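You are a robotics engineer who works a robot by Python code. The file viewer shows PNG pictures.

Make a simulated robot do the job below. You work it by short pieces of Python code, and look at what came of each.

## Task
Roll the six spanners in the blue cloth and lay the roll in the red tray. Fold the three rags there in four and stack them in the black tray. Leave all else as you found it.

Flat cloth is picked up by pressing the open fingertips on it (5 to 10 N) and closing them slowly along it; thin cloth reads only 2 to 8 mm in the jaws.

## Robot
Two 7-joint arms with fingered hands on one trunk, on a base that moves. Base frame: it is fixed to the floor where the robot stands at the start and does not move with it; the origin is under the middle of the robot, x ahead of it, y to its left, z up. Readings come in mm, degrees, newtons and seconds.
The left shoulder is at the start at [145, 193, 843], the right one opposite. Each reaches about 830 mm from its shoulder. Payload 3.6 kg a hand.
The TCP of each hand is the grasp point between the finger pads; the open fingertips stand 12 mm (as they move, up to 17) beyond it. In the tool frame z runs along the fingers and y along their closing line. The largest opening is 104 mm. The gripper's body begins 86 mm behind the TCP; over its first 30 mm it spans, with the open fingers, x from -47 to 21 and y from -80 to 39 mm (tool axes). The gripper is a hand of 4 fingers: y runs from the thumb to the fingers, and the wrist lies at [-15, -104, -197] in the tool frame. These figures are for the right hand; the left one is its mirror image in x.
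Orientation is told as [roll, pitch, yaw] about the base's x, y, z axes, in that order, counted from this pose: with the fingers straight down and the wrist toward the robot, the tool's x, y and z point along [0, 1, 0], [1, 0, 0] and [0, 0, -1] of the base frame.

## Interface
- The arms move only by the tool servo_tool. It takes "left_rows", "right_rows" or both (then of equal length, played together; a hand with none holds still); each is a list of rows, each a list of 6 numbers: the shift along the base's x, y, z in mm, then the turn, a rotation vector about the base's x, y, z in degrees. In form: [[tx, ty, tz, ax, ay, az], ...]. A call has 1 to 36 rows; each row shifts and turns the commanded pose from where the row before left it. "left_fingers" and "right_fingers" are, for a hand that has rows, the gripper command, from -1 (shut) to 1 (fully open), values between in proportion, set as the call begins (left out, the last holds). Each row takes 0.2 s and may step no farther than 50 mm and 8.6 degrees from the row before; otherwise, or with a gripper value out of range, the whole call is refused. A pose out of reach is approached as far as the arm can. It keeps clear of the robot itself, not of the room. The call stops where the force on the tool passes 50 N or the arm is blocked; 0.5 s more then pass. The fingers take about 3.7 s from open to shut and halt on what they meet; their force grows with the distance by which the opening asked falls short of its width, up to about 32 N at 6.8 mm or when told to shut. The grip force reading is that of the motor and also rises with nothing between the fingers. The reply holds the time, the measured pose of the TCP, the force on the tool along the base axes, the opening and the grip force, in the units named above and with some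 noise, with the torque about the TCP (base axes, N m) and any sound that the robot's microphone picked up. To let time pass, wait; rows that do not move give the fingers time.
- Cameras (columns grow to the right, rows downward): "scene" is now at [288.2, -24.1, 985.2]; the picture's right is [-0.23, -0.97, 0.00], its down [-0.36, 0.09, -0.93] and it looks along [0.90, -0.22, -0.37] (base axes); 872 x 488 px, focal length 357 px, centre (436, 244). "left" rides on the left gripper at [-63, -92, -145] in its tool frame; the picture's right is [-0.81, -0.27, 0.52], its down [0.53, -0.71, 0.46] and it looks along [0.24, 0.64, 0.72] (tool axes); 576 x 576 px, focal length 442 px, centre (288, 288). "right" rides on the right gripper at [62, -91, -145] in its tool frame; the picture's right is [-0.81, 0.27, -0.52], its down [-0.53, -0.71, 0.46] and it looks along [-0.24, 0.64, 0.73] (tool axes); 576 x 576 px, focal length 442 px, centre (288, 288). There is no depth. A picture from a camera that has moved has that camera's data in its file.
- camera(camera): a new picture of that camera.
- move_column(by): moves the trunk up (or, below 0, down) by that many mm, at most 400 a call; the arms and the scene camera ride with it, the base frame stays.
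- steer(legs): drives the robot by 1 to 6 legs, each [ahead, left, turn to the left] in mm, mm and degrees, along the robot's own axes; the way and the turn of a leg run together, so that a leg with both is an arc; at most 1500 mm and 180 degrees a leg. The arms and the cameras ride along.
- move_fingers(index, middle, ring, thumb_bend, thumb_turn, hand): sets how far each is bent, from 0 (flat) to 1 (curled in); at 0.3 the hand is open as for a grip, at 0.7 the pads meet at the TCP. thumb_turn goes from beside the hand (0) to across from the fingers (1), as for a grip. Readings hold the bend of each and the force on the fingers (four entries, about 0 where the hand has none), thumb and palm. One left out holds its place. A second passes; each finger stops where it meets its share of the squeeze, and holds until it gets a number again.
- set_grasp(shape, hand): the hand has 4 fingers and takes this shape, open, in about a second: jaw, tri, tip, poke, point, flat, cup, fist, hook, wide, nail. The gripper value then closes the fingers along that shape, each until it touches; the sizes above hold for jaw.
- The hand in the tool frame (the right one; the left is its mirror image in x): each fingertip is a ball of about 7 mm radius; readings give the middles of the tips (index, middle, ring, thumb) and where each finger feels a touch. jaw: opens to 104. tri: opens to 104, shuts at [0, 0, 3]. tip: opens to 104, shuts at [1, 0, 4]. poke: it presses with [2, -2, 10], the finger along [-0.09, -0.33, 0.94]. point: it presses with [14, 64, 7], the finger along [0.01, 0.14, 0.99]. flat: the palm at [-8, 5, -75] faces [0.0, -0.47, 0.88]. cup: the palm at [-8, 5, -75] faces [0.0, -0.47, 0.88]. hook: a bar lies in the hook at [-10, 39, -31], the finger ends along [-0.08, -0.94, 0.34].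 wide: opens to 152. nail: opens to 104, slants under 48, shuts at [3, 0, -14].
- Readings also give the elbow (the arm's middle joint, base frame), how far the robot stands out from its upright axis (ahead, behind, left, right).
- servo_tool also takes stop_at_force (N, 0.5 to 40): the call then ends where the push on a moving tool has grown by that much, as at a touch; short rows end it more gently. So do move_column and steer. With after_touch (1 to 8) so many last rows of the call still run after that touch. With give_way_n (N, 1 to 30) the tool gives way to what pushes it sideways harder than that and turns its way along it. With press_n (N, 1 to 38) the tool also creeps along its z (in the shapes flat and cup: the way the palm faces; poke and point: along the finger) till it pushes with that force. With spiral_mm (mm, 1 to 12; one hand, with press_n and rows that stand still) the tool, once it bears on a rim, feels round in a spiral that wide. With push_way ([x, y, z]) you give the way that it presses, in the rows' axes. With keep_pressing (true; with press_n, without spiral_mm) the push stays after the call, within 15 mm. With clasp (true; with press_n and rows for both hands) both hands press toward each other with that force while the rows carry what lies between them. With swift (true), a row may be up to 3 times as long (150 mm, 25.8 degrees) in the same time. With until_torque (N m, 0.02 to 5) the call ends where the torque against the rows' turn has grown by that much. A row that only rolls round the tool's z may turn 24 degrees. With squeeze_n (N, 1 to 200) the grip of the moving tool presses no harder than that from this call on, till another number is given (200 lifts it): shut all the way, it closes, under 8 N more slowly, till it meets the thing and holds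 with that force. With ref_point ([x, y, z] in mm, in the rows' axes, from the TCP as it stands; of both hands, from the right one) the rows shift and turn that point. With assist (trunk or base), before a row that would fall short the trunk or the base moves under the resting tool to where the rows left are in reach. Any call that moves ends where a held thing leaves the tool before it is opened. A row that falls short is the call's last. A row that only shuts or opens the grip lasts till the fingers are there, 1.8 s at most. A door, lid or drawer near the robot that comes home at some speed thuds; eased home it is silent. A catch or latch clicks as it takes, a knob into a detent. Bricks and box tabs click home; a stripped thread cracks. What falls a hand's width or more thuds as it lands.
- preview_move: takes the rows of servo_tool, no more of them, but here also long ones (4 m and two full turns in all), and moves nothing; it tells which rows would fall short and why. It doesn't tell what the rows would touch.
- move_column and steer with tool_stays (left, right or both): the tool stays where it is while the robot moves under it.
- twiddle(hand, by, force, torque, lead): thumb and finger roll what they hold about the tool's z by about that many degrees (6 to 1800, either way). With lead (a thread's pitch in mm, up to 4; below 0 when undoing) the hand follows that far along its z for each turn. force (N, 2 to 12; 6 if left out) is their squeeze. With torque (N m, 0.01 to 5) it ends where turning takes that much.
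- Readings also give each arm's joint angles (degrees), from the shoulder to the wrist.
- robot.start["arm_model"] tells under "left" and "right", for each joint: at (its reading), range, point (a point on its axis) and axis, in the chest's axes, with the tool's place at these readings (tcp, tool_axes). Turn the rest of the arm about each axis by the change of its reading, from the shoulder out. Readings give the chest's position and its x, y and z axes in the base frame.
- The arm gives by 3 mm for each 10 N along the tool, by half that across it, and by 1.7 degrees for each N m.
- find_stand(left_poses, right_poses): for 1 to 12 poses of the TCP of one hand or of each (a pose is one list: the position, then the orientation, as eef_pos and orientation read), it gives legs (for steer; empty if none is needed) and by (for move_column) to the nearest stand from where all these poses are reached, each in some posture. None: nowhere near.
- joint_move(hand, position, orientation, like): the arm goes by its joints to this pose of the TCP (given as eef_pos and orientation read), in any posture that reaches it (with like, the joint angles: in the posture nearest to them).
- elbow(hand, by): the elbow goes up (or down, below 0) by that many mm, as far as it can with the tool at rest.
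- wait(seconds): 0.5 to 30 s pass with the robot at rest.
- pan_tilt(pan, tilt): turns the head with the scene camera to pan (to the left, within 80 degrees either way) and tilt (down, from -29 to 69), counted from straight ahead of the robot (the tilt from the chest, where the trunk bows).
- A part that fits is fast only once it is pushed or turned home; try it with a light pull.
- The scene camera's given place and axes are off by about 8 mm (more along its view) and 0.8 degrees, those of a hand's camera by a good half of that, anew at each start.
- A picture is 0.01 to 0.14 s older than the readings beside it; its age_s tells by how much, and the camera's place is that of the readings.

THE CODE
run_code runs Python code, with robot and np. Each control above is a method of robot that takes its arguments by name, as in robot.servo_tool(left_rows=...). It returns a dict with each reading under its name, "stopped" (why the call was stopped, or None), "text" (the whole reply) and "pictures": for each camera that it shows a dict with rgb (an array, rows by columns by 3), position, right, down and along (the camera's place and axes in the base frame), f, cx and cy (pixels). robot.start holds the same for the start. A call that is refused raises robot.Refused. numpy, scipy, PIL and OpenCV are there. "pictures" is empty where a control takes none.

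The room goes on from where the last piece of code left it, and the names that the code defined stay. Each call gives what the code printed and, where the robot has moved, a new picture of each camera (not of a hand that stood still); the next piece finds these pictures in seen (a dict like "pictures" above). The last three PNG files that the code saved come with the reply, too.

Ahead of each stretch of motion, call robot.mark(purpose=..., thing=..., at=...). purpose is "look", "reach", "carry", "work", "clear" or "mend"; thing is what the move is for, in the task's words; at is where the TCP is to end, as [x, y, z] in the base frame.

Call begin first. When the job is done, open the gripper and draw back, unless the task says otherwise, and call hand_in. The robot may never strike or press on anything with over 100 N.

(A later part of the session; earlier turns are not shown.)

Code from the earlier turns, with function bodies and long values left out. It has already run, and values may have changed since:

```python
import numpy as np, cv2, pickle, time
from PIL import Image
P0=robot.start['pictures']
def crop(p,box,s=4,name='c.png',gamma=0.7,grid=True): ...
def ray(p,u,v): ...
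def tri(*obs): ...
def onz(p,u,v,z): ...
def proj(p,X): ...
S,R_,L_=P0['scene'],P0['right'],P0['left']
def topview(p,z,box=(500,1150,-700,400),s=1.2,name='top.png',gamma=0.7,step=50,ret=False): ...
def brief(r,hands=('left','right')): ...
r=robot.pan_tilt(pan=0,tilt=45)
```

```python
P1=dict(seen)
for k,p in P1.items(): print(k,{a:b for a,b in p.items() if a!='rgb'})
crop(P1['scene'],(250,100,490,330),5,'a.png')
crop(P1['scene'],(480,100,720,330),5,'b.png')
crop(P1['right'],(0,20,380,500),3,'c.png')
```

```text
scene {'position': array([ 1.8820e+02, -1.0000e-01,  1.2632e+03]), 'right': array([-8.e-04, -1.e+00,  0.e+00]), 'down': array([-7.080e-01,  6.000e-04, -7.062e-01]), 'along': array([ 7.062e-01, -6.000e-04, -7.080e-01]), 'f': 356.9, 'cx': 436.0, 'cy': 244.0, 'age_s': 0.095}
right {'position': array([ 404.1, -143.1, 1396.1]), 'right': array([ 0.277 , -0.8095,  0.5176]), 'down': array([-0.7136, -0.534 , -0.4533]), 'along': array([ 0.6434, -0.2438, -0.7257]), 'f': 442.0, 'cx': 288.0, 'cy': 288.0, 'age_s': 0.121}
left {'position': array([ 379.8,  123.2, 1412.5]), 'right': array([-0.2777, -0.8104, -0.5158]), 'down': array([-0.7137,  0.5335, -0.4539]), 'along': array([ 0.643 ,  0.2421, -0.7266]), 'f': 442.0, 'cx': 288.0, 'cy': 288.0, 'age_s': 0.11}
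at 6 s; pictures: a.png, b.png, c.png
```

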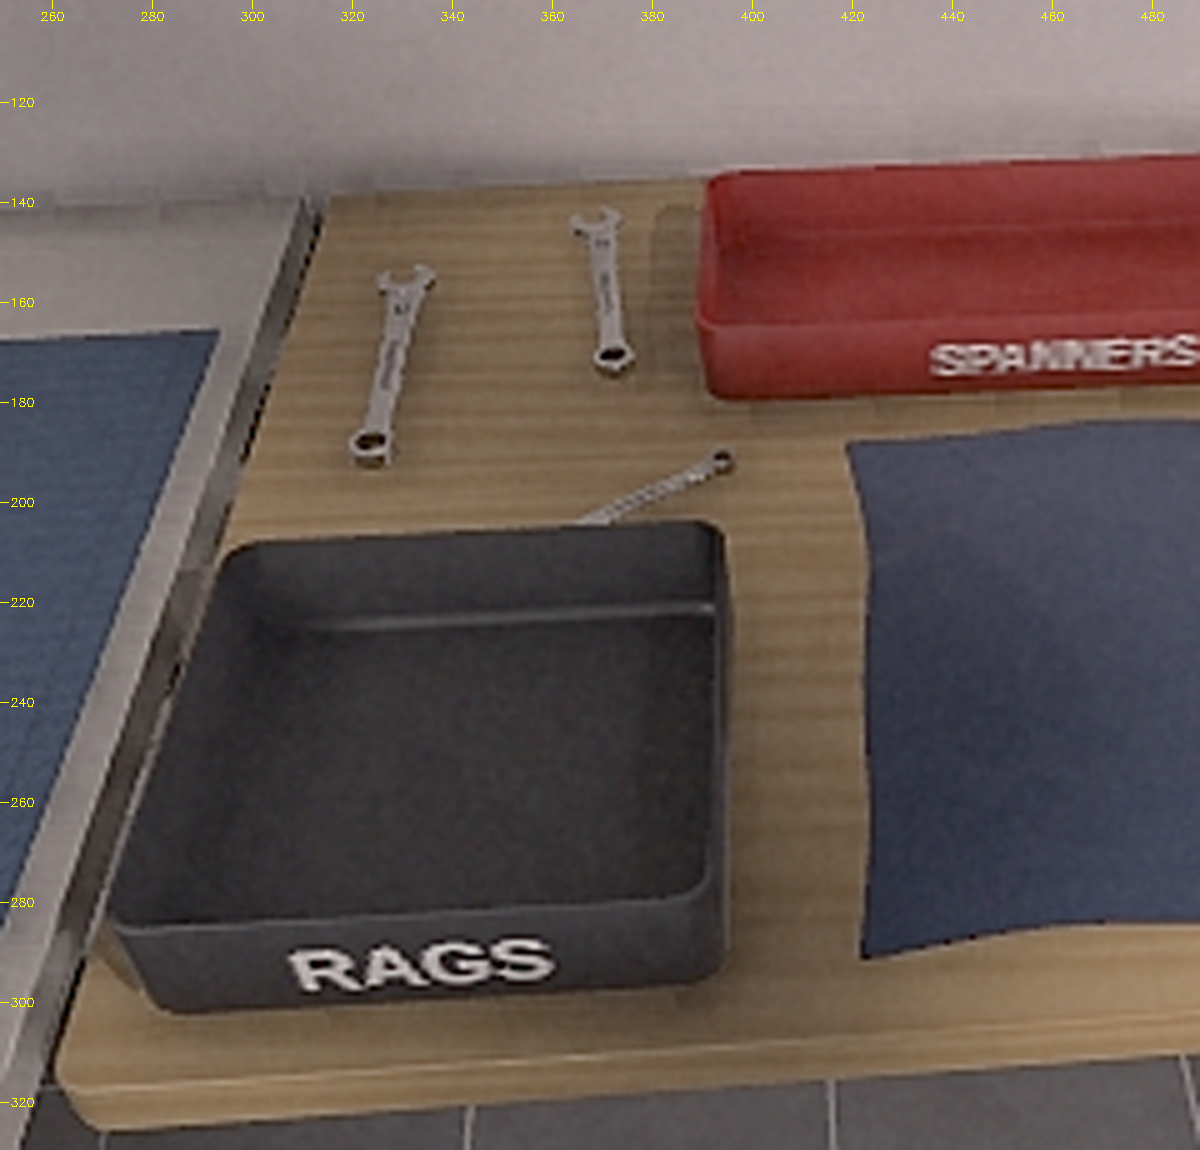

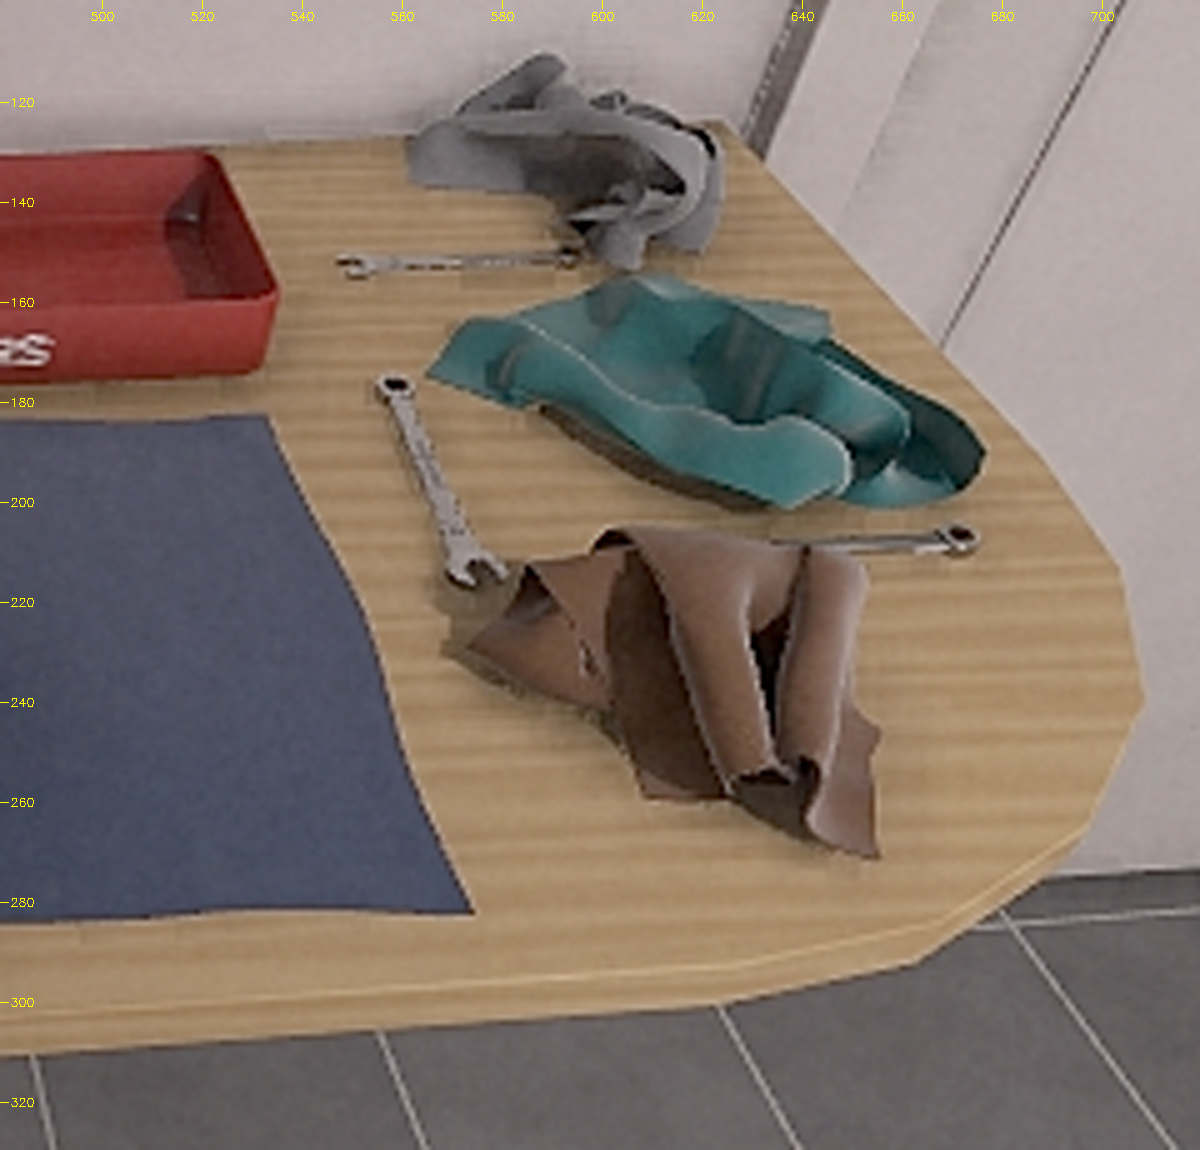

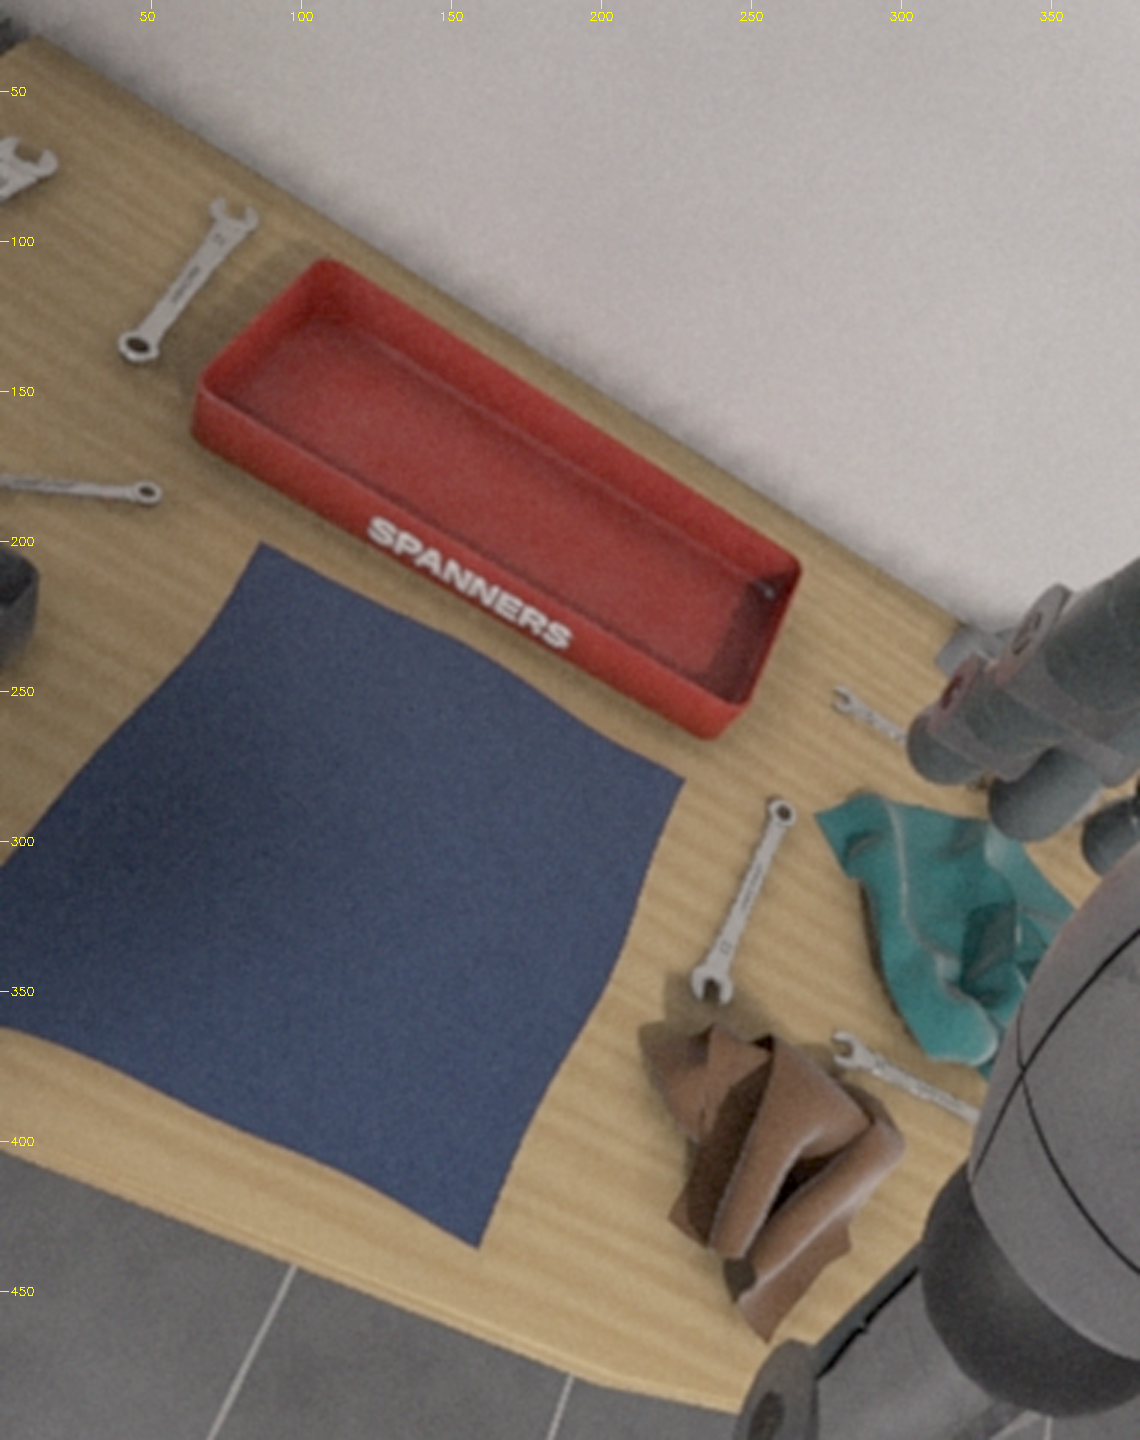

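```python
crop(P1['left'],(270,20,576,500),3,'a.png')
crop(P0['scene'],(260,170,580,390),4,'b.png')
crop(P0['left'],(180,30,576,300),3,'c.png')
```

```text
at 6 s; pictures: a.png, b.png, c.png
```

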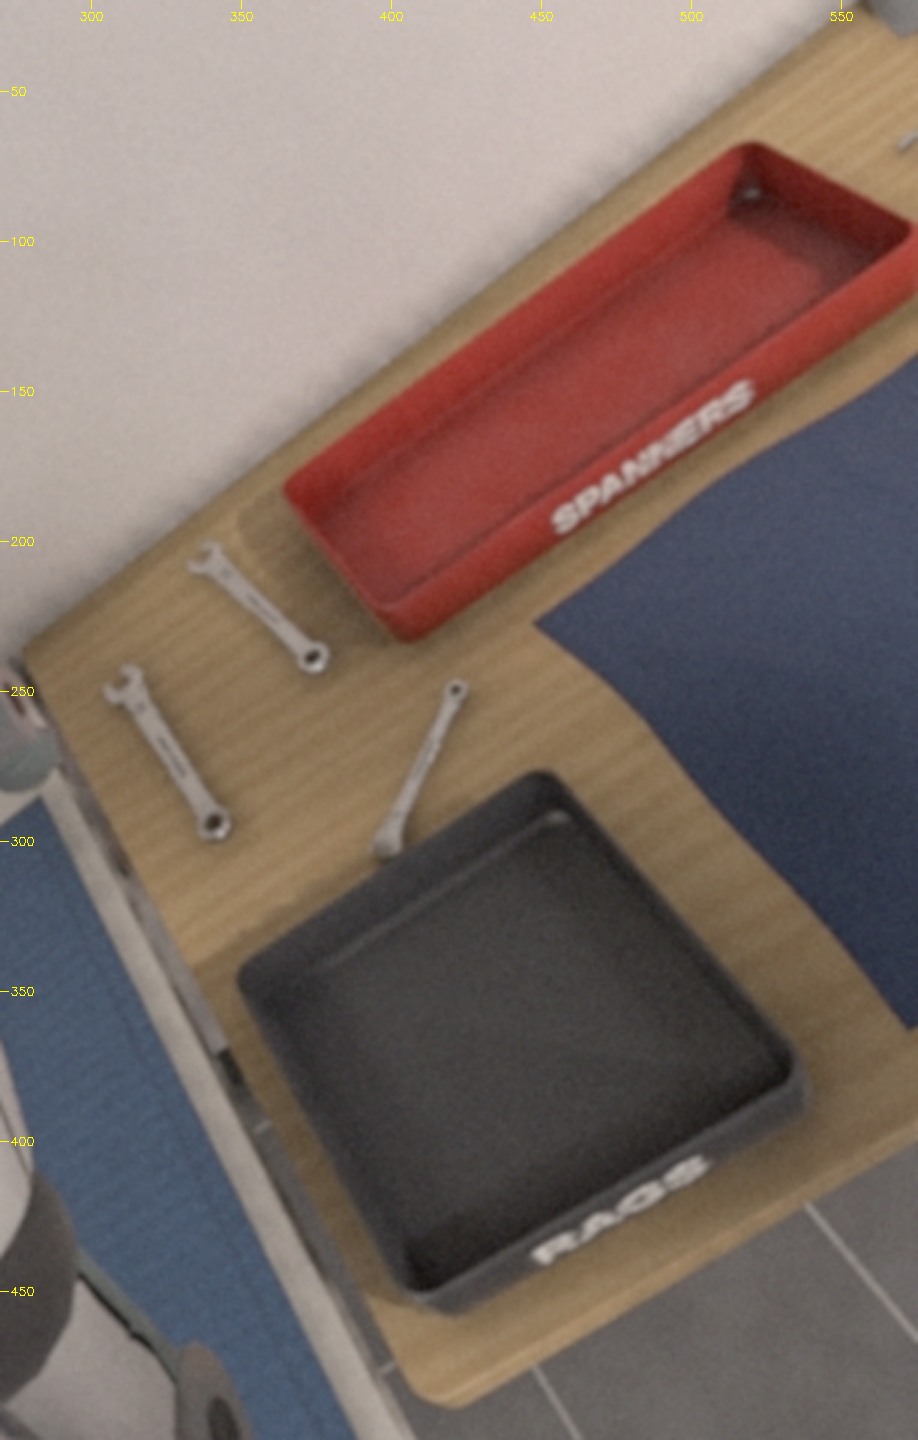

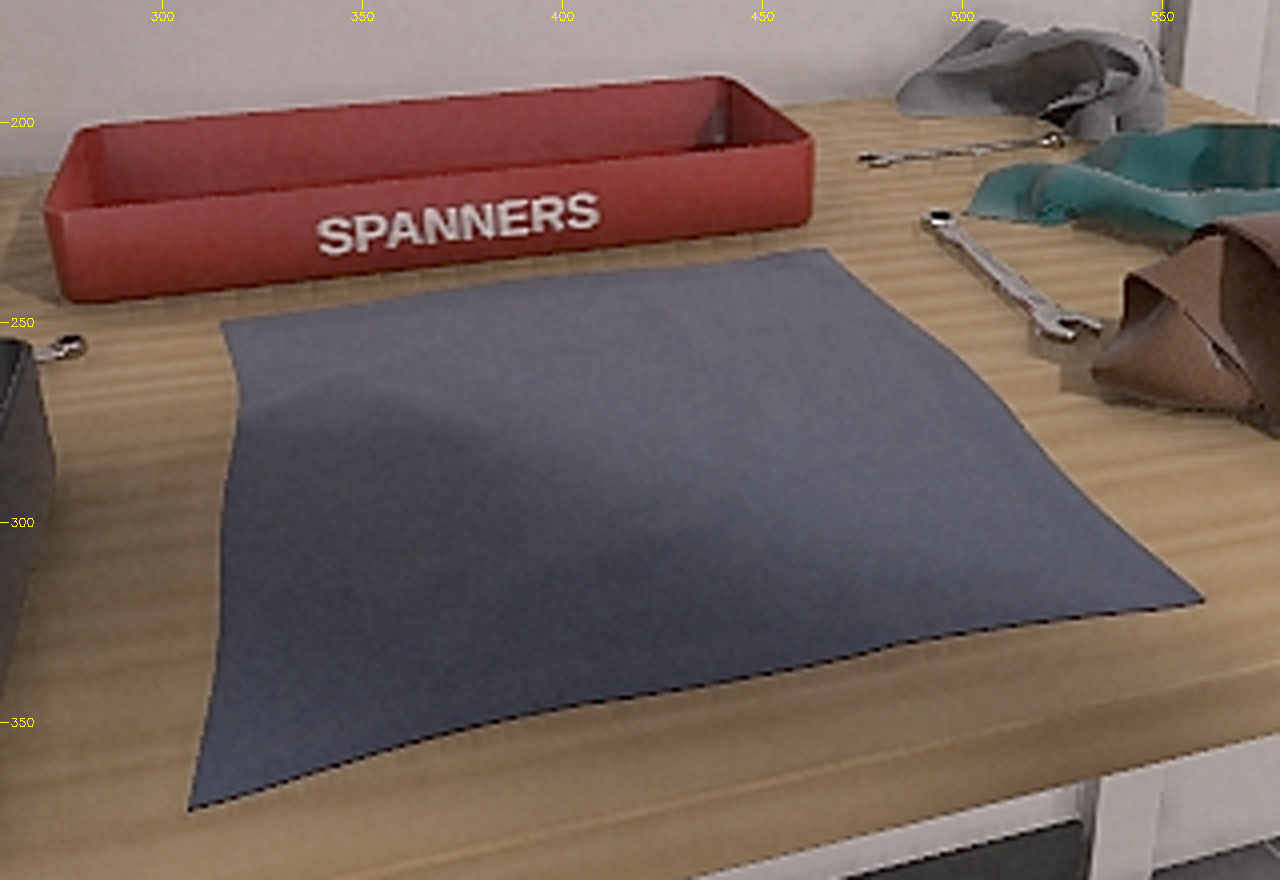

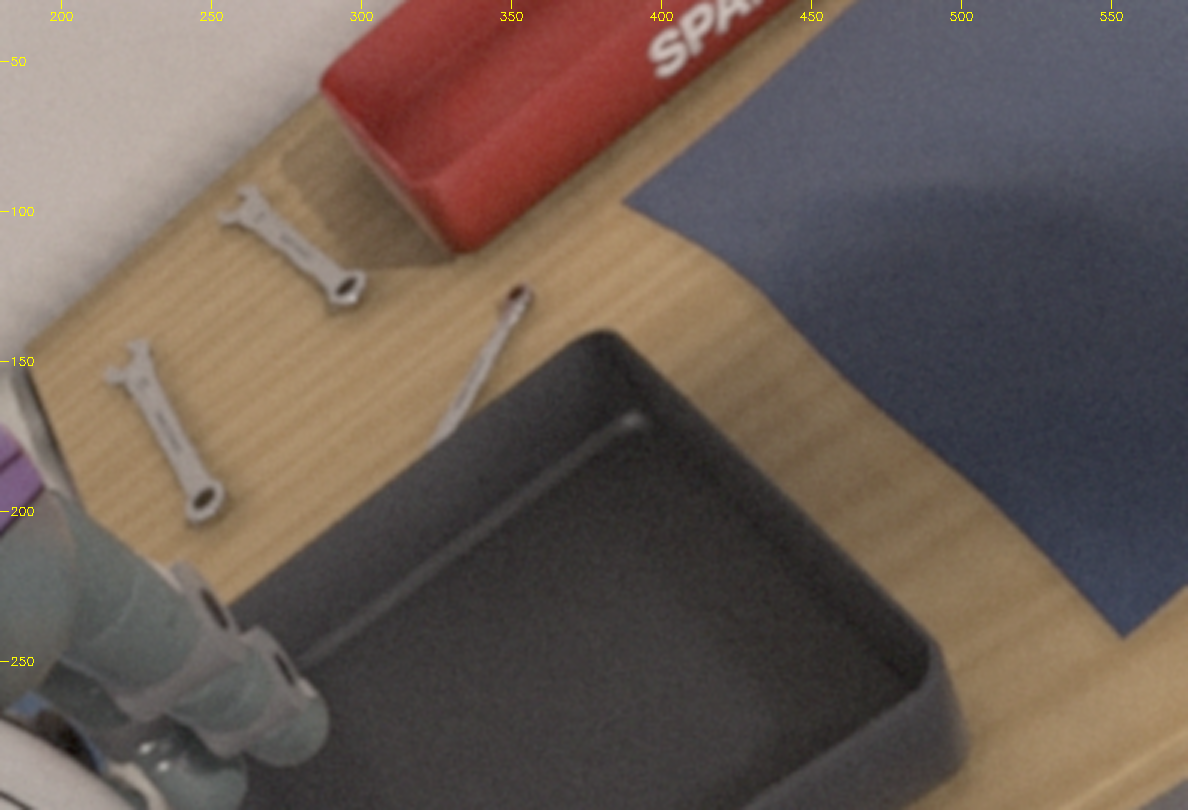

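```python
from scipy.optimize import least_squares
from scipy.spatial.transform import Rotation as Rot
CAL={k:np.zeros(6) for k in ('scene','left','right')}
def fix(p,name,cal=None):
    c=(cal or CAL)[name]
    M=np.stack([p['right'],p['down'],p['along']],1)
    U,_,Vt=np.linalg.svd(M);M=U@Vt
    M2=M@Rot.from_rotvec(np.radians(c[3:])).as_matrix()
    q=dict(p);q['position']=np.array(p['position'])+M@c[:3];q['right'],q['down'],q['along']=M2.T
    return q
PICS={'S0':(P0['scene'],'scene'),'S1':(P1['scene'],'scene'),'R0':(P0['right'],'right'),'R1':(P1['right'],'right'),'L0':(P0['left'],'left'),'L1':(P1['left'],'left')}
OBS={
'FL':dict(S0=(314.75,250.25),S1=(418.7,188.1),R0=(132.5,47),R1=(86.5,199.8),L0=(386.5,97.2),L1=(447.2,227.2)),
'FR':dict(S0=(465.75,231.75),S1=(533.1,182.5),R0=(320,175),R1=(228.2,278.8)),
'NR':dict(S0=(561,319.75),S1=(574.5,282.3),R0=(257.5,367.5),R1=(159.5,435.8)),
'NL':dict(S0=(306.5,372),S1=(421.9,291.5),L0=(554.2,242.2),L1=(572.2,362.8)),
'rA':dict(S0=(163.1,261.1),S1=(323.7,187.7),L0=(247.5,195.5),L1=(340.8,293.8)),
'rB':dict(S0=(248.3,238.9),S1=(371.9,170.3),L0=(294.8,125.2),L1=(373.8,238.5),R1=(45.5,134.5)),
'rC':dict(S0=(276.7,255.1),S1=(394.1,191.3),L0=(351.8,127.2),L1=(421.5,249.2),R0=(80.5,16),R1=(48.2,183.5)),
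'rD':dict(S0=(494.5,223.7),S1=(558.5,176.3),R0=(360.5,193.5),R1=(260.5,290.2)),
'teal':dict(S0=(501.1,222.7),S1=(564.7,174.5),R0=(371,198),R1=(271.2,291.5)),
'brown':dict(S0=(660.1,292.9),S1=(655.5,271.3),R1=(255.5,466.8)),
}
PLANE={'FL':0,'FR':0,'NR':0,'NL':0}
def bundle(ztab=None,verbose=True):
    names=list(OBS)
    X0=np.array([tri(*[(fix(*PICS[k]),*uv) for k,uv in OBS[n].items()])[0] for n in names])
    x0=np.r_[CAL['scene'],CAL['left'],CAL['right'],745,X0.ravel()]
    def res(x):
        cal=dict(scene=x[:6],left=x[6:12],right=x[12:18]);z=x[18];X=x[19:].reshape(-1,3)
        cams={k:fix(p,n,cal) for k,(p,n) in PICS.items()}
        out=[]
        for n,Xi in zip(names,X):
            for k,uv in OBS[n].items(): out+=list((proj(cams[k],Xi)-uv)/0.5)
            if n in PLANE: out.append((Xi[2]-z-PLANE[n])/0.7)
        out+=list(x[:3]/6)+list(x[3:6]/0.6)+list(x[6:9]/3.5)+list(x[9:12]/0.4)+list(x[12:15]/3.5)+list(x[15:18]/0.4)
        if ztab: out.append((z-ztab)/0.5)
        return np.array(out)
    s=least_squares(res,x0,loss='soft_l1')
    x=s.x;CAL.update(scene=x[:6].copy(),left=x[6:12].copy(),right=x[12:18].copy())
    if verbose:
        cov=np.linalg.inv(s.jac.T@s.jac);sd=np.sqrt(np.diag(cov))
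        print({k:v.round(2) for k,v in CAL.items()},'z',x[18],'+-',sd[18],'rms',np.sqrt(np.mean(s.fun**2)))
        for n,Xi in zip(names,x[19:].reshape(-1,3)):
            print(n,Xi.round(1),{k:tuple((proj(fix(*PICS[k]),Xi)-uv).round(1).tolist()) for k,uv in OBS[n].items()})
    return x[18]
zt=bundle()
topview(fix(P1['scene'],'scene'),zt,box=(200,1250,-700,600),s=1.1,name='a.png');
topview(fix(P1['right'],'right'),zt,box=(500,1250,-700,350),s=1.2,name='b.png');
topview(fix(P1['left'],'left'),zt,box=(500,1250,-400,500),s=1.2,name='c.png');
```

```text
{'scene': array([13.61, -4.92, 17.97, -0.25, -0.43,  0.6 ]), 'left': array([-3.09,  0.28,  3.23,  0.23, -0.12,  0.02]), 'right': array([-4.08,  1.84,  0.73, -0.16, -0.2 ,  0.3 ])} z 750.8773712211943 +- 2.4196762691806772 rms 0.5899459113667473
FL [886.2  31.1 750.8] {'S0': (0.0, -0.1), 'S1': (0.1, 0.2), 'R0': (-0.2, 0.2), 'R1': (-0.1, 0.1), 'L0': (0.0, -0.5), 'L1': (-0.6, -0.0)}
FR [ 905.1 -239.9  750.9] {'S0': (0.0, -0.1), 'S1': (-0.2, -0.3), 'R0': (-0.1, 0.2), 'R1': (0.1, 0.1)}
NR [ 602.1 -255.1  750.9] {'S0': (0.2, 0.0), 'S1': (-0.1, 0.0), 'R0': (-0.1, -0.0), 'R1': (0.1, -0.0)}
NL [585.2  16.7 750.9] {'S0': (0.2, 0.0), 'S1': (-0.3, -0.0), 'L0': (-0.2, -0.1), 'L1': (0.2, 0.2)}
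rA [881.3 251.4 759.3] {'S0': (-0.1, -0.1), 'S1': (0.1, 0.1), 'L0': (0.0, 0.2), 'L1': (0.1, -0.5)}
rB [951.4 147.4 758.4] {'S0': (-0.2, 0.1), 'S1': (0.3, 0.2), 'L0': (0.0, -0.1), 'L1': (-0.1, -0.2), 'R1': (-0.1, 0.0)}
rC [871.1  87.8 754.8] {'S0': (0.0, 0.0), 'S1': (-0.2, -0.1), 'L0': (0.3, 0.6), 'L1': (0.1, 0.2), 'R0': (0.1, -0.6), 'R1': (0.7, 0.1)}
rD [ 919.2 -302.9  756.6] {'S0': (-0.1, -0.2), 'S1': (0.1, 0.1), 'R0': (-0.0, 0.2), 'R1': (-0.0, -0.2)}
teal [ 935.2 -323.9  751. ] {'S0': (-0.0, 0.1), 'S1': (0.4, -0.1), 'R0': (0.2, 0.1), 'R1': (-0.5, -0.4)}
brown [ 625.3 -409.4  750.3] {'S0': (-0.3, -0.2), 'S1': (0.1, 0.3), 'R1': (0.1, 0.1)}
at 6 s; pictures: a.png, b.png, c.png
```

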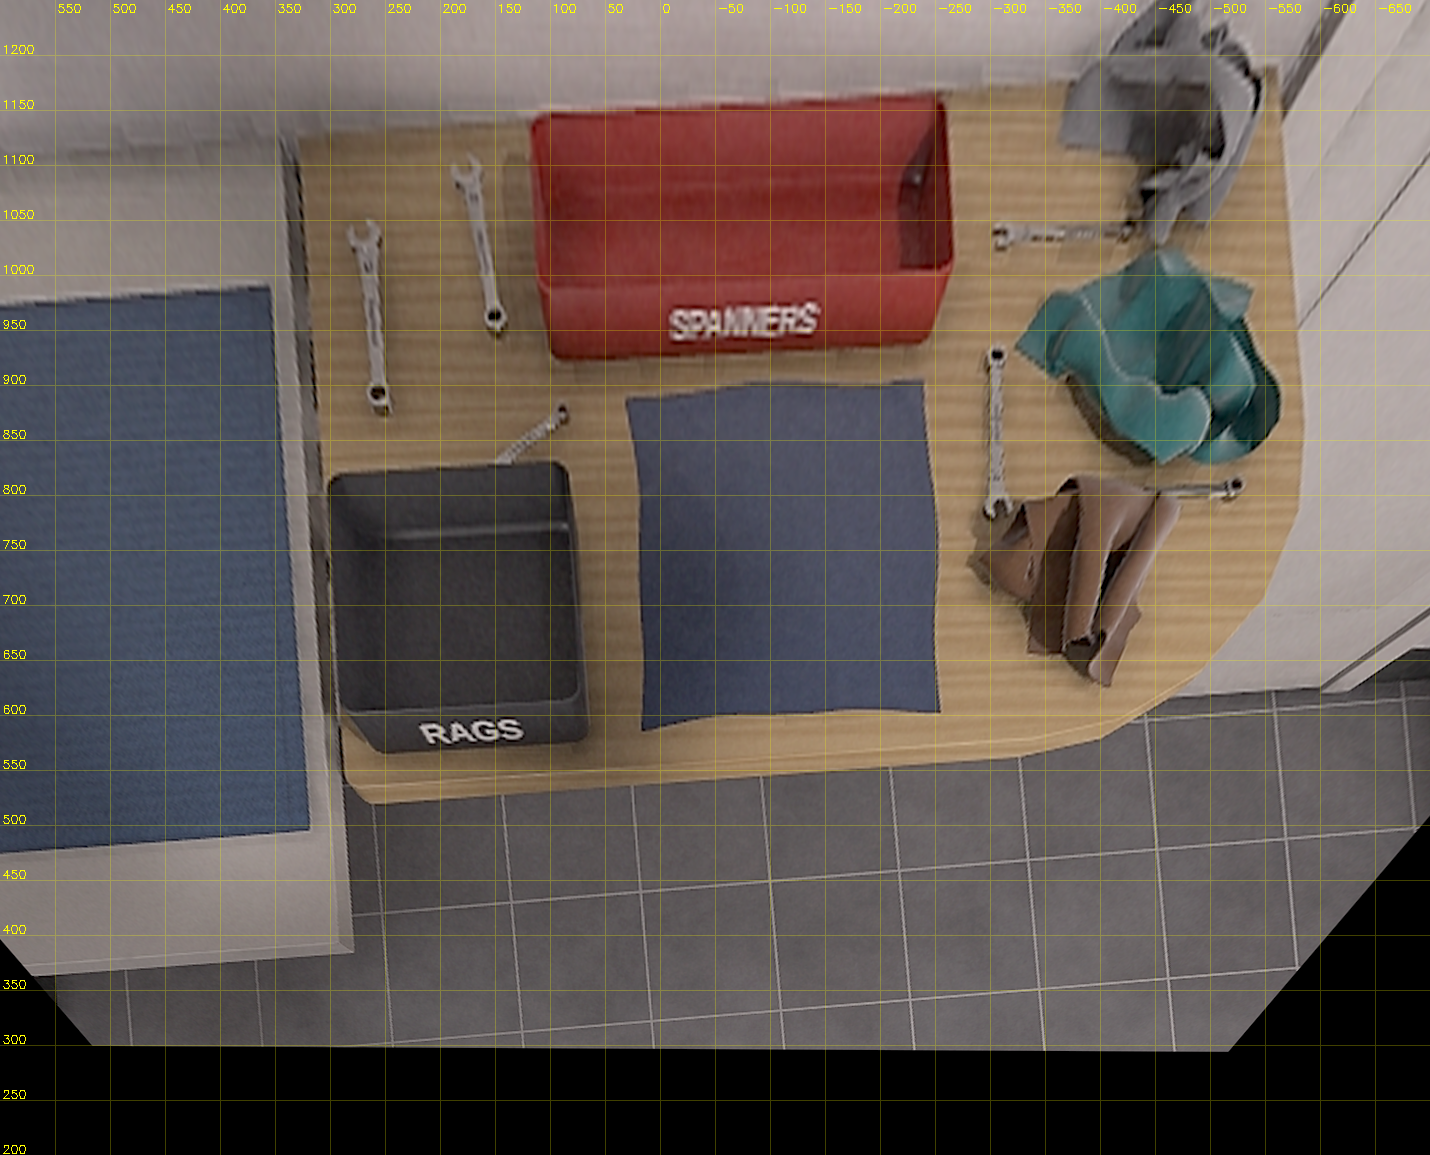

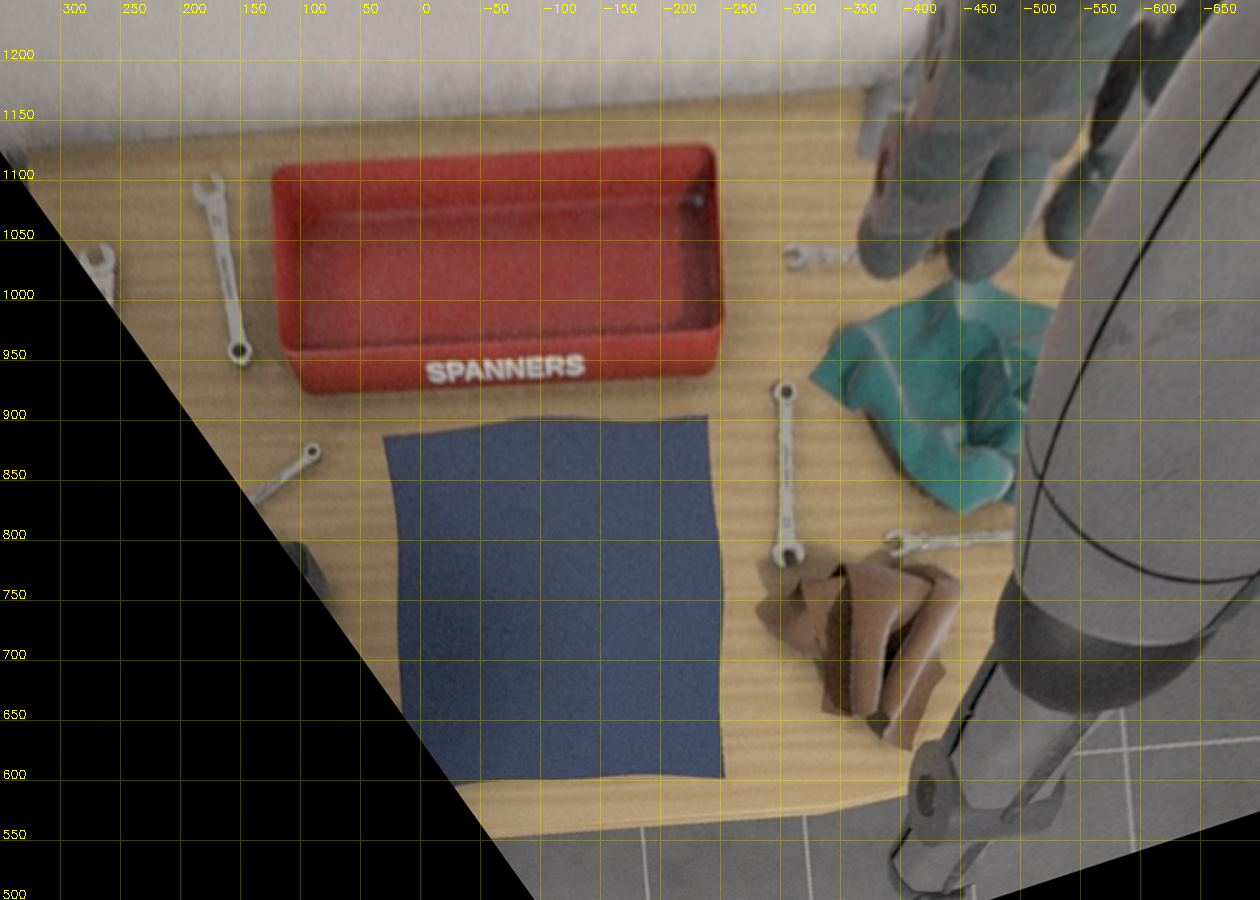

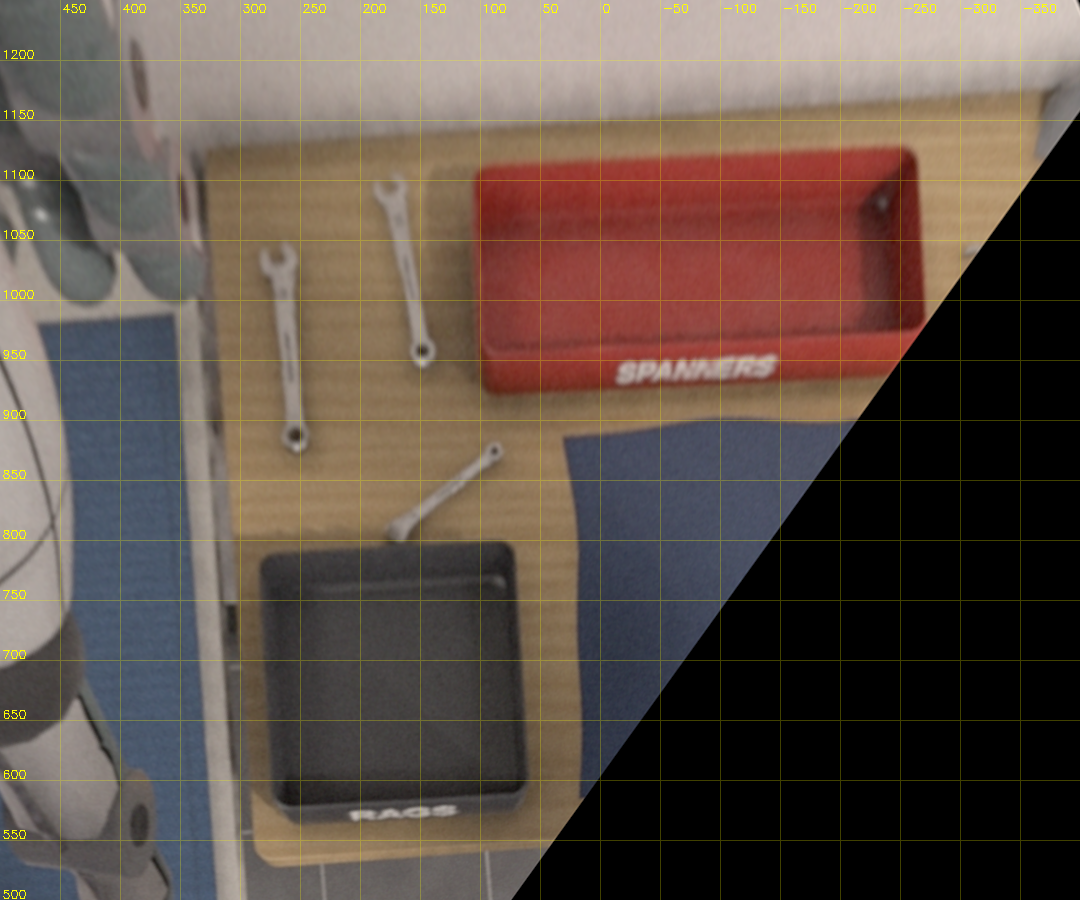

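```python
S1=fix(P1['scene'],'scene');L1=fix(P1['left'],'left');R1=fix(P1['right'],'right');S0=fix(P0['scene'],'scene')
def onplane(p,u,v,pt,n):
    o,d=ray(p,u,v);return (o+d*((np.array(pt)-o)@n)/(d@n)).round(1)
wn=np.array([875,62,0.]);wn/=np.linalg.norm(wn);wp=[1128,320,0]
print('shelf at wall',onplane(L1,166,85,wp,wn)); sh=onplane(L1,166,85,wp,wn)
print('shelf front',onz(L1,207,185,sh[2]))
print('bracket foot',tri((S0,134,74),(S1,287,25)))
print('bench corner',tri((S1,222,407),(L1,455,600)), 'mat corner',tri((S1,231,339),(L1,402,530)),tri((S1,293,165.5),(S0,126,246)))
robot.mark(purpose='look',thing='room between the robot and the table',at=[494,-205,1252])
r=robot.pan_tilt(pan=0,tilt=66)
print(r['head pan, tilt'])
```

```text
shelf at wall [1130.6  283.2 1147.1]
shelf front [ 819.4  261.1 1147.1]
bracket foot (array([1126.8,  324.4, 1032. ]), [0.4, 0.4])
bench corner (array([403.3, 302.3, 721.7]), [2.2, 2.2]) mat corner (array([495.4, 319.7, 748.5]), [2.5, 2.5]) (array([989.3, 354.9, 751.7]), [0.9, 0.9])
[0.0, 66.0]
at 7 s; pictures: scene
```

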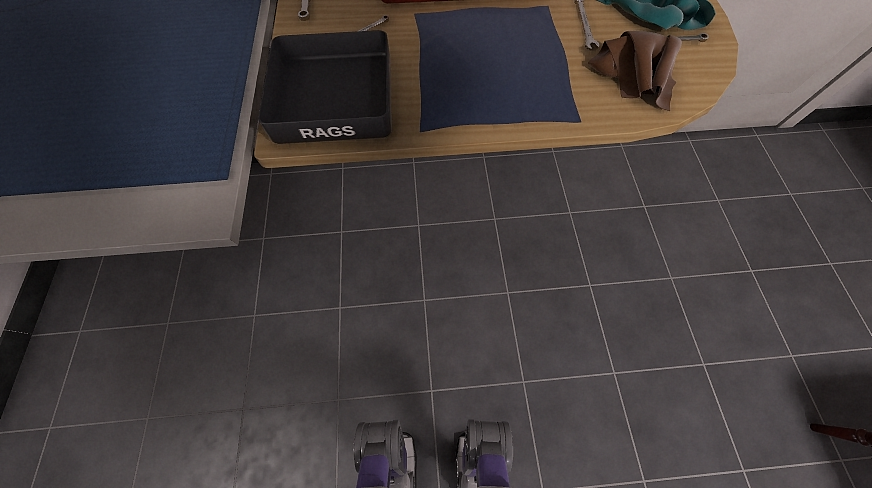

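```python
P2=dict(seen)
AM=robot.start['arm_model']
R0t=np.array([[0,1,0],[1,0,0],[0,0,-1.]]).T
def ori2R(o): return Rot.from_euler('xyz',o,degrees=True).as_matrix()@R0t
def R2ori(R): return Rot.from_matrix(R@R0t.T).as_euler('xyz',degrees=True)
def rodr(a,t):
    K=np.array([[0,-a[2],a[1]],[a[2],0,-a[0]],[-a[1],a[0],0]]);return np.eye(3)+np.sin(t)*K+(1-np.cos(t))*K@K
AMn={h:dict(at=np.array(m['at']),rng=np.array(m['range']),pt=np.array(m['point']),ax=np.array(m['axis'])/np.linalg.norm(m['axis'],axis=1)[:,None],tcp=np.array(m['tcp']),Rt=np.array(m['tool_axes']).T) for h,m in AM.items()}
def fk(h,q,chest):
    m=AMn[h];R=chest[1].copy();t=chest[0].copy();pts=[];axs=[]
    for i in range(7):
        pts.append(R@m['pt'][i]+t);axs.append(R@m['ax'][i])
        Ri=rodr(m['ax'][i],np.radians(q[i]-m['at'][i]))
        t=t+R@(m['pt'][i]-Ri@m['pt'][i]);R=R@Ri
    return R@m['tcp']+t,R@m['Rt'],np.array(pts),np.array(axs)
def chest_of(r): return np.array(r['chest position'],float),np.array(r['chest axes'],float).T
def chest_at(x,y,hd,z):
    k=(z-857.5)/(1160.2-857.5);cx=131+k*(56.2-131);p=45.9+k*(29.5-45.9)
    Rz=Rot.from_euler('z',hd,degrees=True).as_matrix()
    return np.array([x,y,0])+Rz@[cx,0,z],Rz@Rot.from_euler('y',p,degrees=True).as_matrix()
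for h in ('left','right'):
    p,R,pts,_=fk(h,r[h+'_joint angles'],chest_of(r));print(p.round(1),R2ori(R).round(1),pts[3].round(0),r[h+'_eef_pos'],r[h+'_elbow'])
def ik(h,pos,R,chest,q0,iters=150,marg=3,center=0.03):
    m=AMn[h];q=np.array(q0,float);lo=m['rng'][:,0]+marg;hi=m['rng'][:,1]-marg;mid=(lo+hi)/2;hw=(hi-lo)/2
    for it in range(iters):
        p,Rc,pts,axs=fk(h,q,chest)
        e=np.r_[np.array(pos)-p,200*Rot.from_matrix(R@Rc.T).as_rotvec()]
        J=np.r_[np.cross(axs,p-pts).T,200*axs.T]
        free=np.ones(7,bool)
        for _ in range(3):
            Jf=J*free;Jp=Jf.T@np.linalg.inv(Jf@Jf.T+100*np.eye(6))
            u=(q-mid)/hw
            dq=Jp@e+(np.eye(7)-Jp@Jf)@(-(center*4 if it<iters*0.7 else 0)*u**5*free)
            bad=((q>=hi-1e-6)&(dq>0))|((q<=lo+1e-6)&(dq<0))
            if not (bad&free).any(): break
            free&=~bad
        dq=np.degrees(dq*free);n=np.abs(dq).max()
        if n>10:dq*=10/n
        q=np.clip(q+dq,lo,hi)
        if n<0.02 and np.linalg.norm(e)<0.5: break
    return q,np.linalg.norm(e),pts
QL=[60,35,-40,80,80,-60,50];QR=[60,35,-40,80,-100,60,-130]
def reach(stand,poses,show=True):
    ch=chest_at(*stand);out=[]
    for n,h,p in poses:
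        q,e,pts=ik(h,p[:3],ori2R(p[3:]),ch,QL if h=='left' else QR,iters=80)
        out.append(e)
        if show: print(f'{n:8s}',h[0],'err %.0f'%e,q.round(0),'elbow',pts[3].round(0))
    return out
poses=[('A','left',[962,258,745,0,0,-85]),('B','left',[1028,160,745,0,0,-80]),('C','left',[833,131,745,0,0,41]),
('D','right',[850,-304,745,0,0,90]),('E','right',[800,-452,745,0,0,3]),('F','right',[1034,-365,745,0,0,2]),
('heapL','left',[717,-118,770,0,0,3]),('heapR','right',[717,-118,770,0,0,3]),('tray','right',[1005,-70,800,0,0,3]),('grey','right',[1100,-450,790,0,-20,0])]
for st in [(400,-100,0,1160),(400,-80,3.6,1060),(370,-70,3.6,1060)]:
    print(st);reach(st,poses)
```

```text
[ 471.3  184.9 1267.9] [-0.   0.1 -0.1] [ 292.  389. 1259.] [471.6, 185.0, 1267.7] [292.0, 389.0, 1259.0]
[ 493.9 -205.1 1251.5] [-0.   0.1  0. ] [ 293. -397. 1241.] [494.1, -205.0, 1251.5] [293.0, -397.0, 1242.0]
(400, -100, 0, 1160)
A        l err 0 [  88.   34.  -41.   22.   89.  -87. -109.] elbow [ 715.  251. 1028.]
B        l err 8 [ 92.  22. -41.  18.  85. -78. -98.] elbow [ 758.  176. 1048.]
C        l err 0 [ 55.  49. -57. 122.  10. -98.  98.] elbow [583. 313. 957.]
D        r err 70 [ 124.   53. -144.  109. -141.    3. -169.] elbow [ 675. -532. 1142.]
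E        r err 0 [  15.   83.  -25.  119. -155.   35. -119.] elbow [ 487. -601. 1095.]
F        r err 0 [  98.   46.  -94.   76. -130.   38. -131.] elbow [ 692. -499. 1060.]
heapL    l err 0 [  33.   11.  -62.  130.  -26. -104.   56.] elbow [506. 129. 841.]
heapR    r err 0 [ 112.   14. -131.  137. -156.   94.  -45.] elbow [ 777. -344. 1089.]
tray     r err 0 [ 110.   13. -105.   80. -135.   61.  -97.] elbow [ 779. -335. 1091.]
grey     r err 0 [  88.   50.  -77.   66. -146.   20. -131.] elbow [ 667. -513. 1038.]
(400, -80, 3.6, 1060)
A        l err 0 [ 94.  46. -50.  59. 101. -88. -84.] elbow [679. 341. 945.]
B        l err 0 [ 99.  31. -51.  50.  92. -83. -75.] elbow [735. 274. 942.]
C        l err 0 [ 104.   51.  -92.  135.   36. -106.  119.] elbow [676. 354. 969.]
D        r err 104 [ 147.   66. -144.  132. -131.   30. -169.] elbow [ 666. -536. 1080.]
E        r err 0 [  78.  109.  -78.  132. -141.   28. -121.] elbow [ 482. -572. 1108.]
F        r err 0 [ 102.   63.  -79.   95. -125.   52. -137.] elbow [ 680. -522.  990.]
heapL    l err 0 [ 126.   -2. -110.  138.   53. -105.  141.] elbow [ 798.   99. 1046.]
heapR    r err 54 [ 142.    4. -123.  141. -118.   88.  -38.] elbow [ 813. -248. 1124.]
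tray     r err 0 [ 123.   27.  -97.   99. -130.   74.  -98.] elbow [ 808. -361. 1037.]
grey     r err 0 [  98.   68.  -74.   85. -134.   30. -137.] elbow [ 659. -536.  992.]
(370, -70, 3.6, 1060)
A        l err 0 [ 99.  39. -51.  47.  98. -90. -88.] elbow [681. 322. 952.]
B        l err 0 [105.  20. -48.  29.  88. -84. -84.] elbow [738. 235. 965.]
C        l err 0 [ 105.   47.  -90.  129.   37. -105.  116.] elbow [661. 350. 968.]
D        r err 111 [ 146.   66. -144.  127. -133.   25. -169.] elbow [ 639. -524. 1079.]
E        r err 0 [  63.  107.  -62.  126. -136.   26. -122.] elbow [ 480. -563. 1112.]
F        r err 0 [ 107.   60.  -84.   85. -120.   49. -142.] elbow [ 670. -499.  996.]
heapL    l err 0 [ 125.    1. -108.  133.   51. -102.  133.] elbow [ 768.  124. 1040.]
heapR    r err 46 [ 138.   18. -122.  141. -125.   88.  -50.] elbow [ 783. -311. 1101.]
tray     r err 0 [ 123.   26.  -97.   93. -128.   71. -104.] elbow [ 778. -350. 1035.]
grey     r err 0 [ 109.   63.  -86.   75. -126.   25. -142.] elbow [ 656. -511. 1004.]
at 7 s; pictures: none, as the robot has not moved
```

```python
QR=list(QL)
def bestik(h,p,ch,seeds=None):
    best=None
    for q0 in seeds or ([60,35,-40,80,80,-60,50],[40,50,-30,100,60,-70,-40],[30,60,-20,90,40,-30,-100],[100,50,-80,100,90,-80,0]):
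        q,e,pts=ik(h,p[:3],ori2R(p[3:]),ch,q0,iters=60)
        m=AMn[h]['rng'];mg=min((q-m[:,0]).min(),(m[:,1]-q).min())
        sc=e*5-min(mg,25)
        if best is None or sc<best[0]: best=(sc,q,e,pts,mg)
    return best[1:]
def reach(stand,poses):
    ch=chest_at(*stand)
    for n,h,p in poses:
        q,e,pts,mg=bestik(h,p,ch)
        print(f'{n:8s}',h[0],'err %.0f mg %.0f'%(e,mg),q.round(0),'elbow',pts[3].round(0))
for st in [(390,-80,3.6,1160),(370,-70,3.6,1110)]:
    print(st);reach(st,poses)
roll=[('edgeR','right',[605,-220,760,0,0,3]),('edgeR','right',[605,-220,760,0,0,30])]
for x in (717,860):
    for pt in (-35,0,40,70):
        roll.append((f'{x},{pt}','right',[x,-170,765,0,pt,3]))
for st in [(390,-80,3.6,1160),(250,-100,3.6,1160),(330,-100,3.6,1260)]:
    print(st);reach(st,roll)
```

```text
(390, -80, 3.6, 1160)
A        l err 5 mg 14 [  94.   27.  -56.   16.   99.  -84. -110.] elbow [ 723.  234. 1048.]
B        l err 18 mg 18 [ 91.  15. -31.  20.  72. -77. -96.] elbow [ 739.  188. 1048.]
C        l err 0 mg 23 [ 29.  -0. -12. 117. -28. -90.  42.] elbow [477. 110. 838.]
D        r err 0 mg 44 [ 55.  55. -38.  91.  94. -71. -73.] elbow [ 596. -506.  986.]
E        r err 0 mg 28 [ -5.  55.  16. 116.  43. -48.  19.] elbow [ 418. -533.  993.]
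F        r err 0 mg 70 [ 83.  51. -71.  74.  50. -42.  36.] elbow [ 671. -480. 1029.]
heapL    l err 0 mg 19 [ 20.  -4. -52. 124. -37. -93.  37.] elbow [420.  69. 842.]
heapR    r err 0 mg 4 [  63.   37.  -85.  140.   -0. -102.   86.] elbow [ 634. -425.  930.]
tray     r err 0 mg 44 [ 93.  21. -80.  84.  32. -71.  68.] elbow [ 753. -338. 1023.]
grey     r err 0 mg 48 [ 61.  25.   7.  63.  34. -43. -19.] elbow [ 655. -391.  925.]
(370, -70, 3.6, 1110)
A        l err 0 mg 26 [  96.   30.  -46.   28.   90.  -89. -100.] elbow [695. 281. 993.]
B        l err 12 mg 14 [103.  16. -61.  16. 100. -77. -94.] elbow [ 742.  185. 1025.]
C        l err 0 mg 16 [ 37.  -4. -12. 122. -31. -99.  36.] elbow [498. 102. 792.]
D        r err 0 mg 40 [ 63.  59. -37.  94.  98. -75. -70.] elbow [ 593. -507.  958.]
E        r err 0 mg 24 [ -5.  59.  25. 120.  50. -53.  18.] elbow [ 415. -535.  965.]
F        r err 0 mg 67 [ 91.  54. -70.  77.  54. -47.  32.] elbow [ 663. -480.  999.]
heapL    l err 0 mg 12 [  26.  -11.  -53.  127.  -40. -101.   30.] elbow [433.  44. 798.]
heapR    r err 22 mg 3 [  98.   34. -104.  141.   24. -104.  107.] elbow [ 724. -390.  980.]
tray     r err 0 mg 41 [102.  24. -80.  87.  38. -74.  66.] elbow [ 754. -339. 1003.]
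grey     r err 0 mg 52 [ 67.  29.   4.  66.  35. -49. -15.] elbow [ 657. -398.  893.]
(390, -80, 3.6, 1160)
edgeR    r err 53 mg 3 [-37. -20.  -1. 141.  10. -30. -27.] elbow [ 211. -177. 1008.]
edgeR    r err 49 mg 3 [-23.  -7.  18. 141.  46. -63. -53.] elbow [ 243. -254.  941.]
717,-35  r err 0 mg 11 [-24.  -9. -11. 133. -29.  -8.  16.] elbow [ 243. -228.  945.]
717,0    r err 10 mg 3 [ 64.  49. -87. 141.   1. -94.  88.] elbow [ 620. -474.  963.]
717,40   r err 0 mg 22 [ 91.  46. -92. 122.  65. -83.  78.] elbow [ 697. -459. 1037.]
717,70   r err 0 mg 26 [ 94.  36. -96.  92.  97. -89.  57.] elbow [ 729. -410. 1033.]
860,-35  r err 0 mg 23 [ 28.  37. -48. 121. -45. -58.  76.] elbow [ 501. -435.  886.]
860,0    r err 0 mg 23 [ 77.  47. -79. 121.  19. -77.  78.] elbow [ 665. -463.  995.]
860,40   r err 0 mg 35 [ 97.  35. -88.  88.  74. -80.  55.] elbow [ 737. -407. 1048.]
860,70   r err 0 mg 16 [ 98.  13. -91.  39.  96. -99.  27.] elbow [ 766. -292. 1035.]
(250, -100, 3.6, 1160)
edgeR    r err 0 mg 4 [ 14.  27. -24. 140.  -5. -84.  36.] elbow [ 293. -422.  870.]
edgeR    r err 0 mg 6 [ 41.  62. -53. 138.  16. -61.  47.] elbow [ 403. -547.  988.]
717,-35  r err 0 mg 24 [ 30.  34. -51. 120. -46. -60.  76.] elbow [ 367. -441.  879.]
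717,0    r err 0 mg 24 [ 78.  43. -80. 120.  18. -80.  80.] elbow [ 535. -468.  989.]
717,40   r err 0 mg 34 [ 98.  33. -89.  88.  74. -81.  57.] elbow [ 603. -414. 1047.]
717,70   r err 0 mg 16 [ 98.  11. -91.  38.  96. -99.  28.] elbow [ 626. -300. 1033.]
860,-35  r err 0 mg 47 [ 50.  27. -49.  97. -32. -49.  73.] elbow [ 463. -404.  889.]
860,0    r err 0 mg 51 [ 87.  33. -77.  88.  30. -64.  64.] elbow [ 582. -417. 1006.]
860,40   r err 1 mg 9 [ 98.  -6.  -5.  11.   2. -82.   8.] elbow [ 632. -233. 1064.]
860,70   r err 80 mg 18 [102.   4. -87.  20.  89. -92.  18.] elbow [ 632. -237. 1062.]
(330, -100, 3.6, 1260)
edgeR    r err 0 mg 16 [ -9.  21. -23. 128. -17. -58.  37.] elbow [ 261. -399.  989.]
edgeR    r err 0 mg 17 [ -5.  34. -22. 127.   8. -49.  13.] elbow [ 298. -461. 1007.]
717,-35  r err 0 mg 40 [ 10.  26. -45. 104. -71. -47.  93.] elbow [ 349. -408.  965.]
717,0    r err 0 mg 30 [ 17.  16. -30. 114. -11. -68.  37.] elbow [ 382. -363.  948.]
717,40   r err 0 mg 41 [ 77.  32. -88.  88.  61. -74.  61.] elbow [ 625. -415. 1085.]
717,70   r err 0 mg 25 [ 80.  11. -88.  39.  88. -90.  29.] elbow [ 651. -303. 1077.]
860,-35  r err 0 mg 42 [ 30.  19. -41.  86. -58. -37.  86.] elbow [ 448. -369.  954.]
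860,0    r err 0 mg 54 [ 67.  31. -76.  87.  15. -59.  71.] elbow [ 597. -415. 1051.]
860,40   r err 0 mg 27 [ 76.   4. -46.  34.  39. -79.  20.] elbow [ 649. -276. 1073.]
860,70   r err 71 mg 18 [ 87.   4. -88.  20.  88. -84.  18.] elbow [ 667. -237. 1112.]
at 7 s; pictures: none, as the robot has not moved
```

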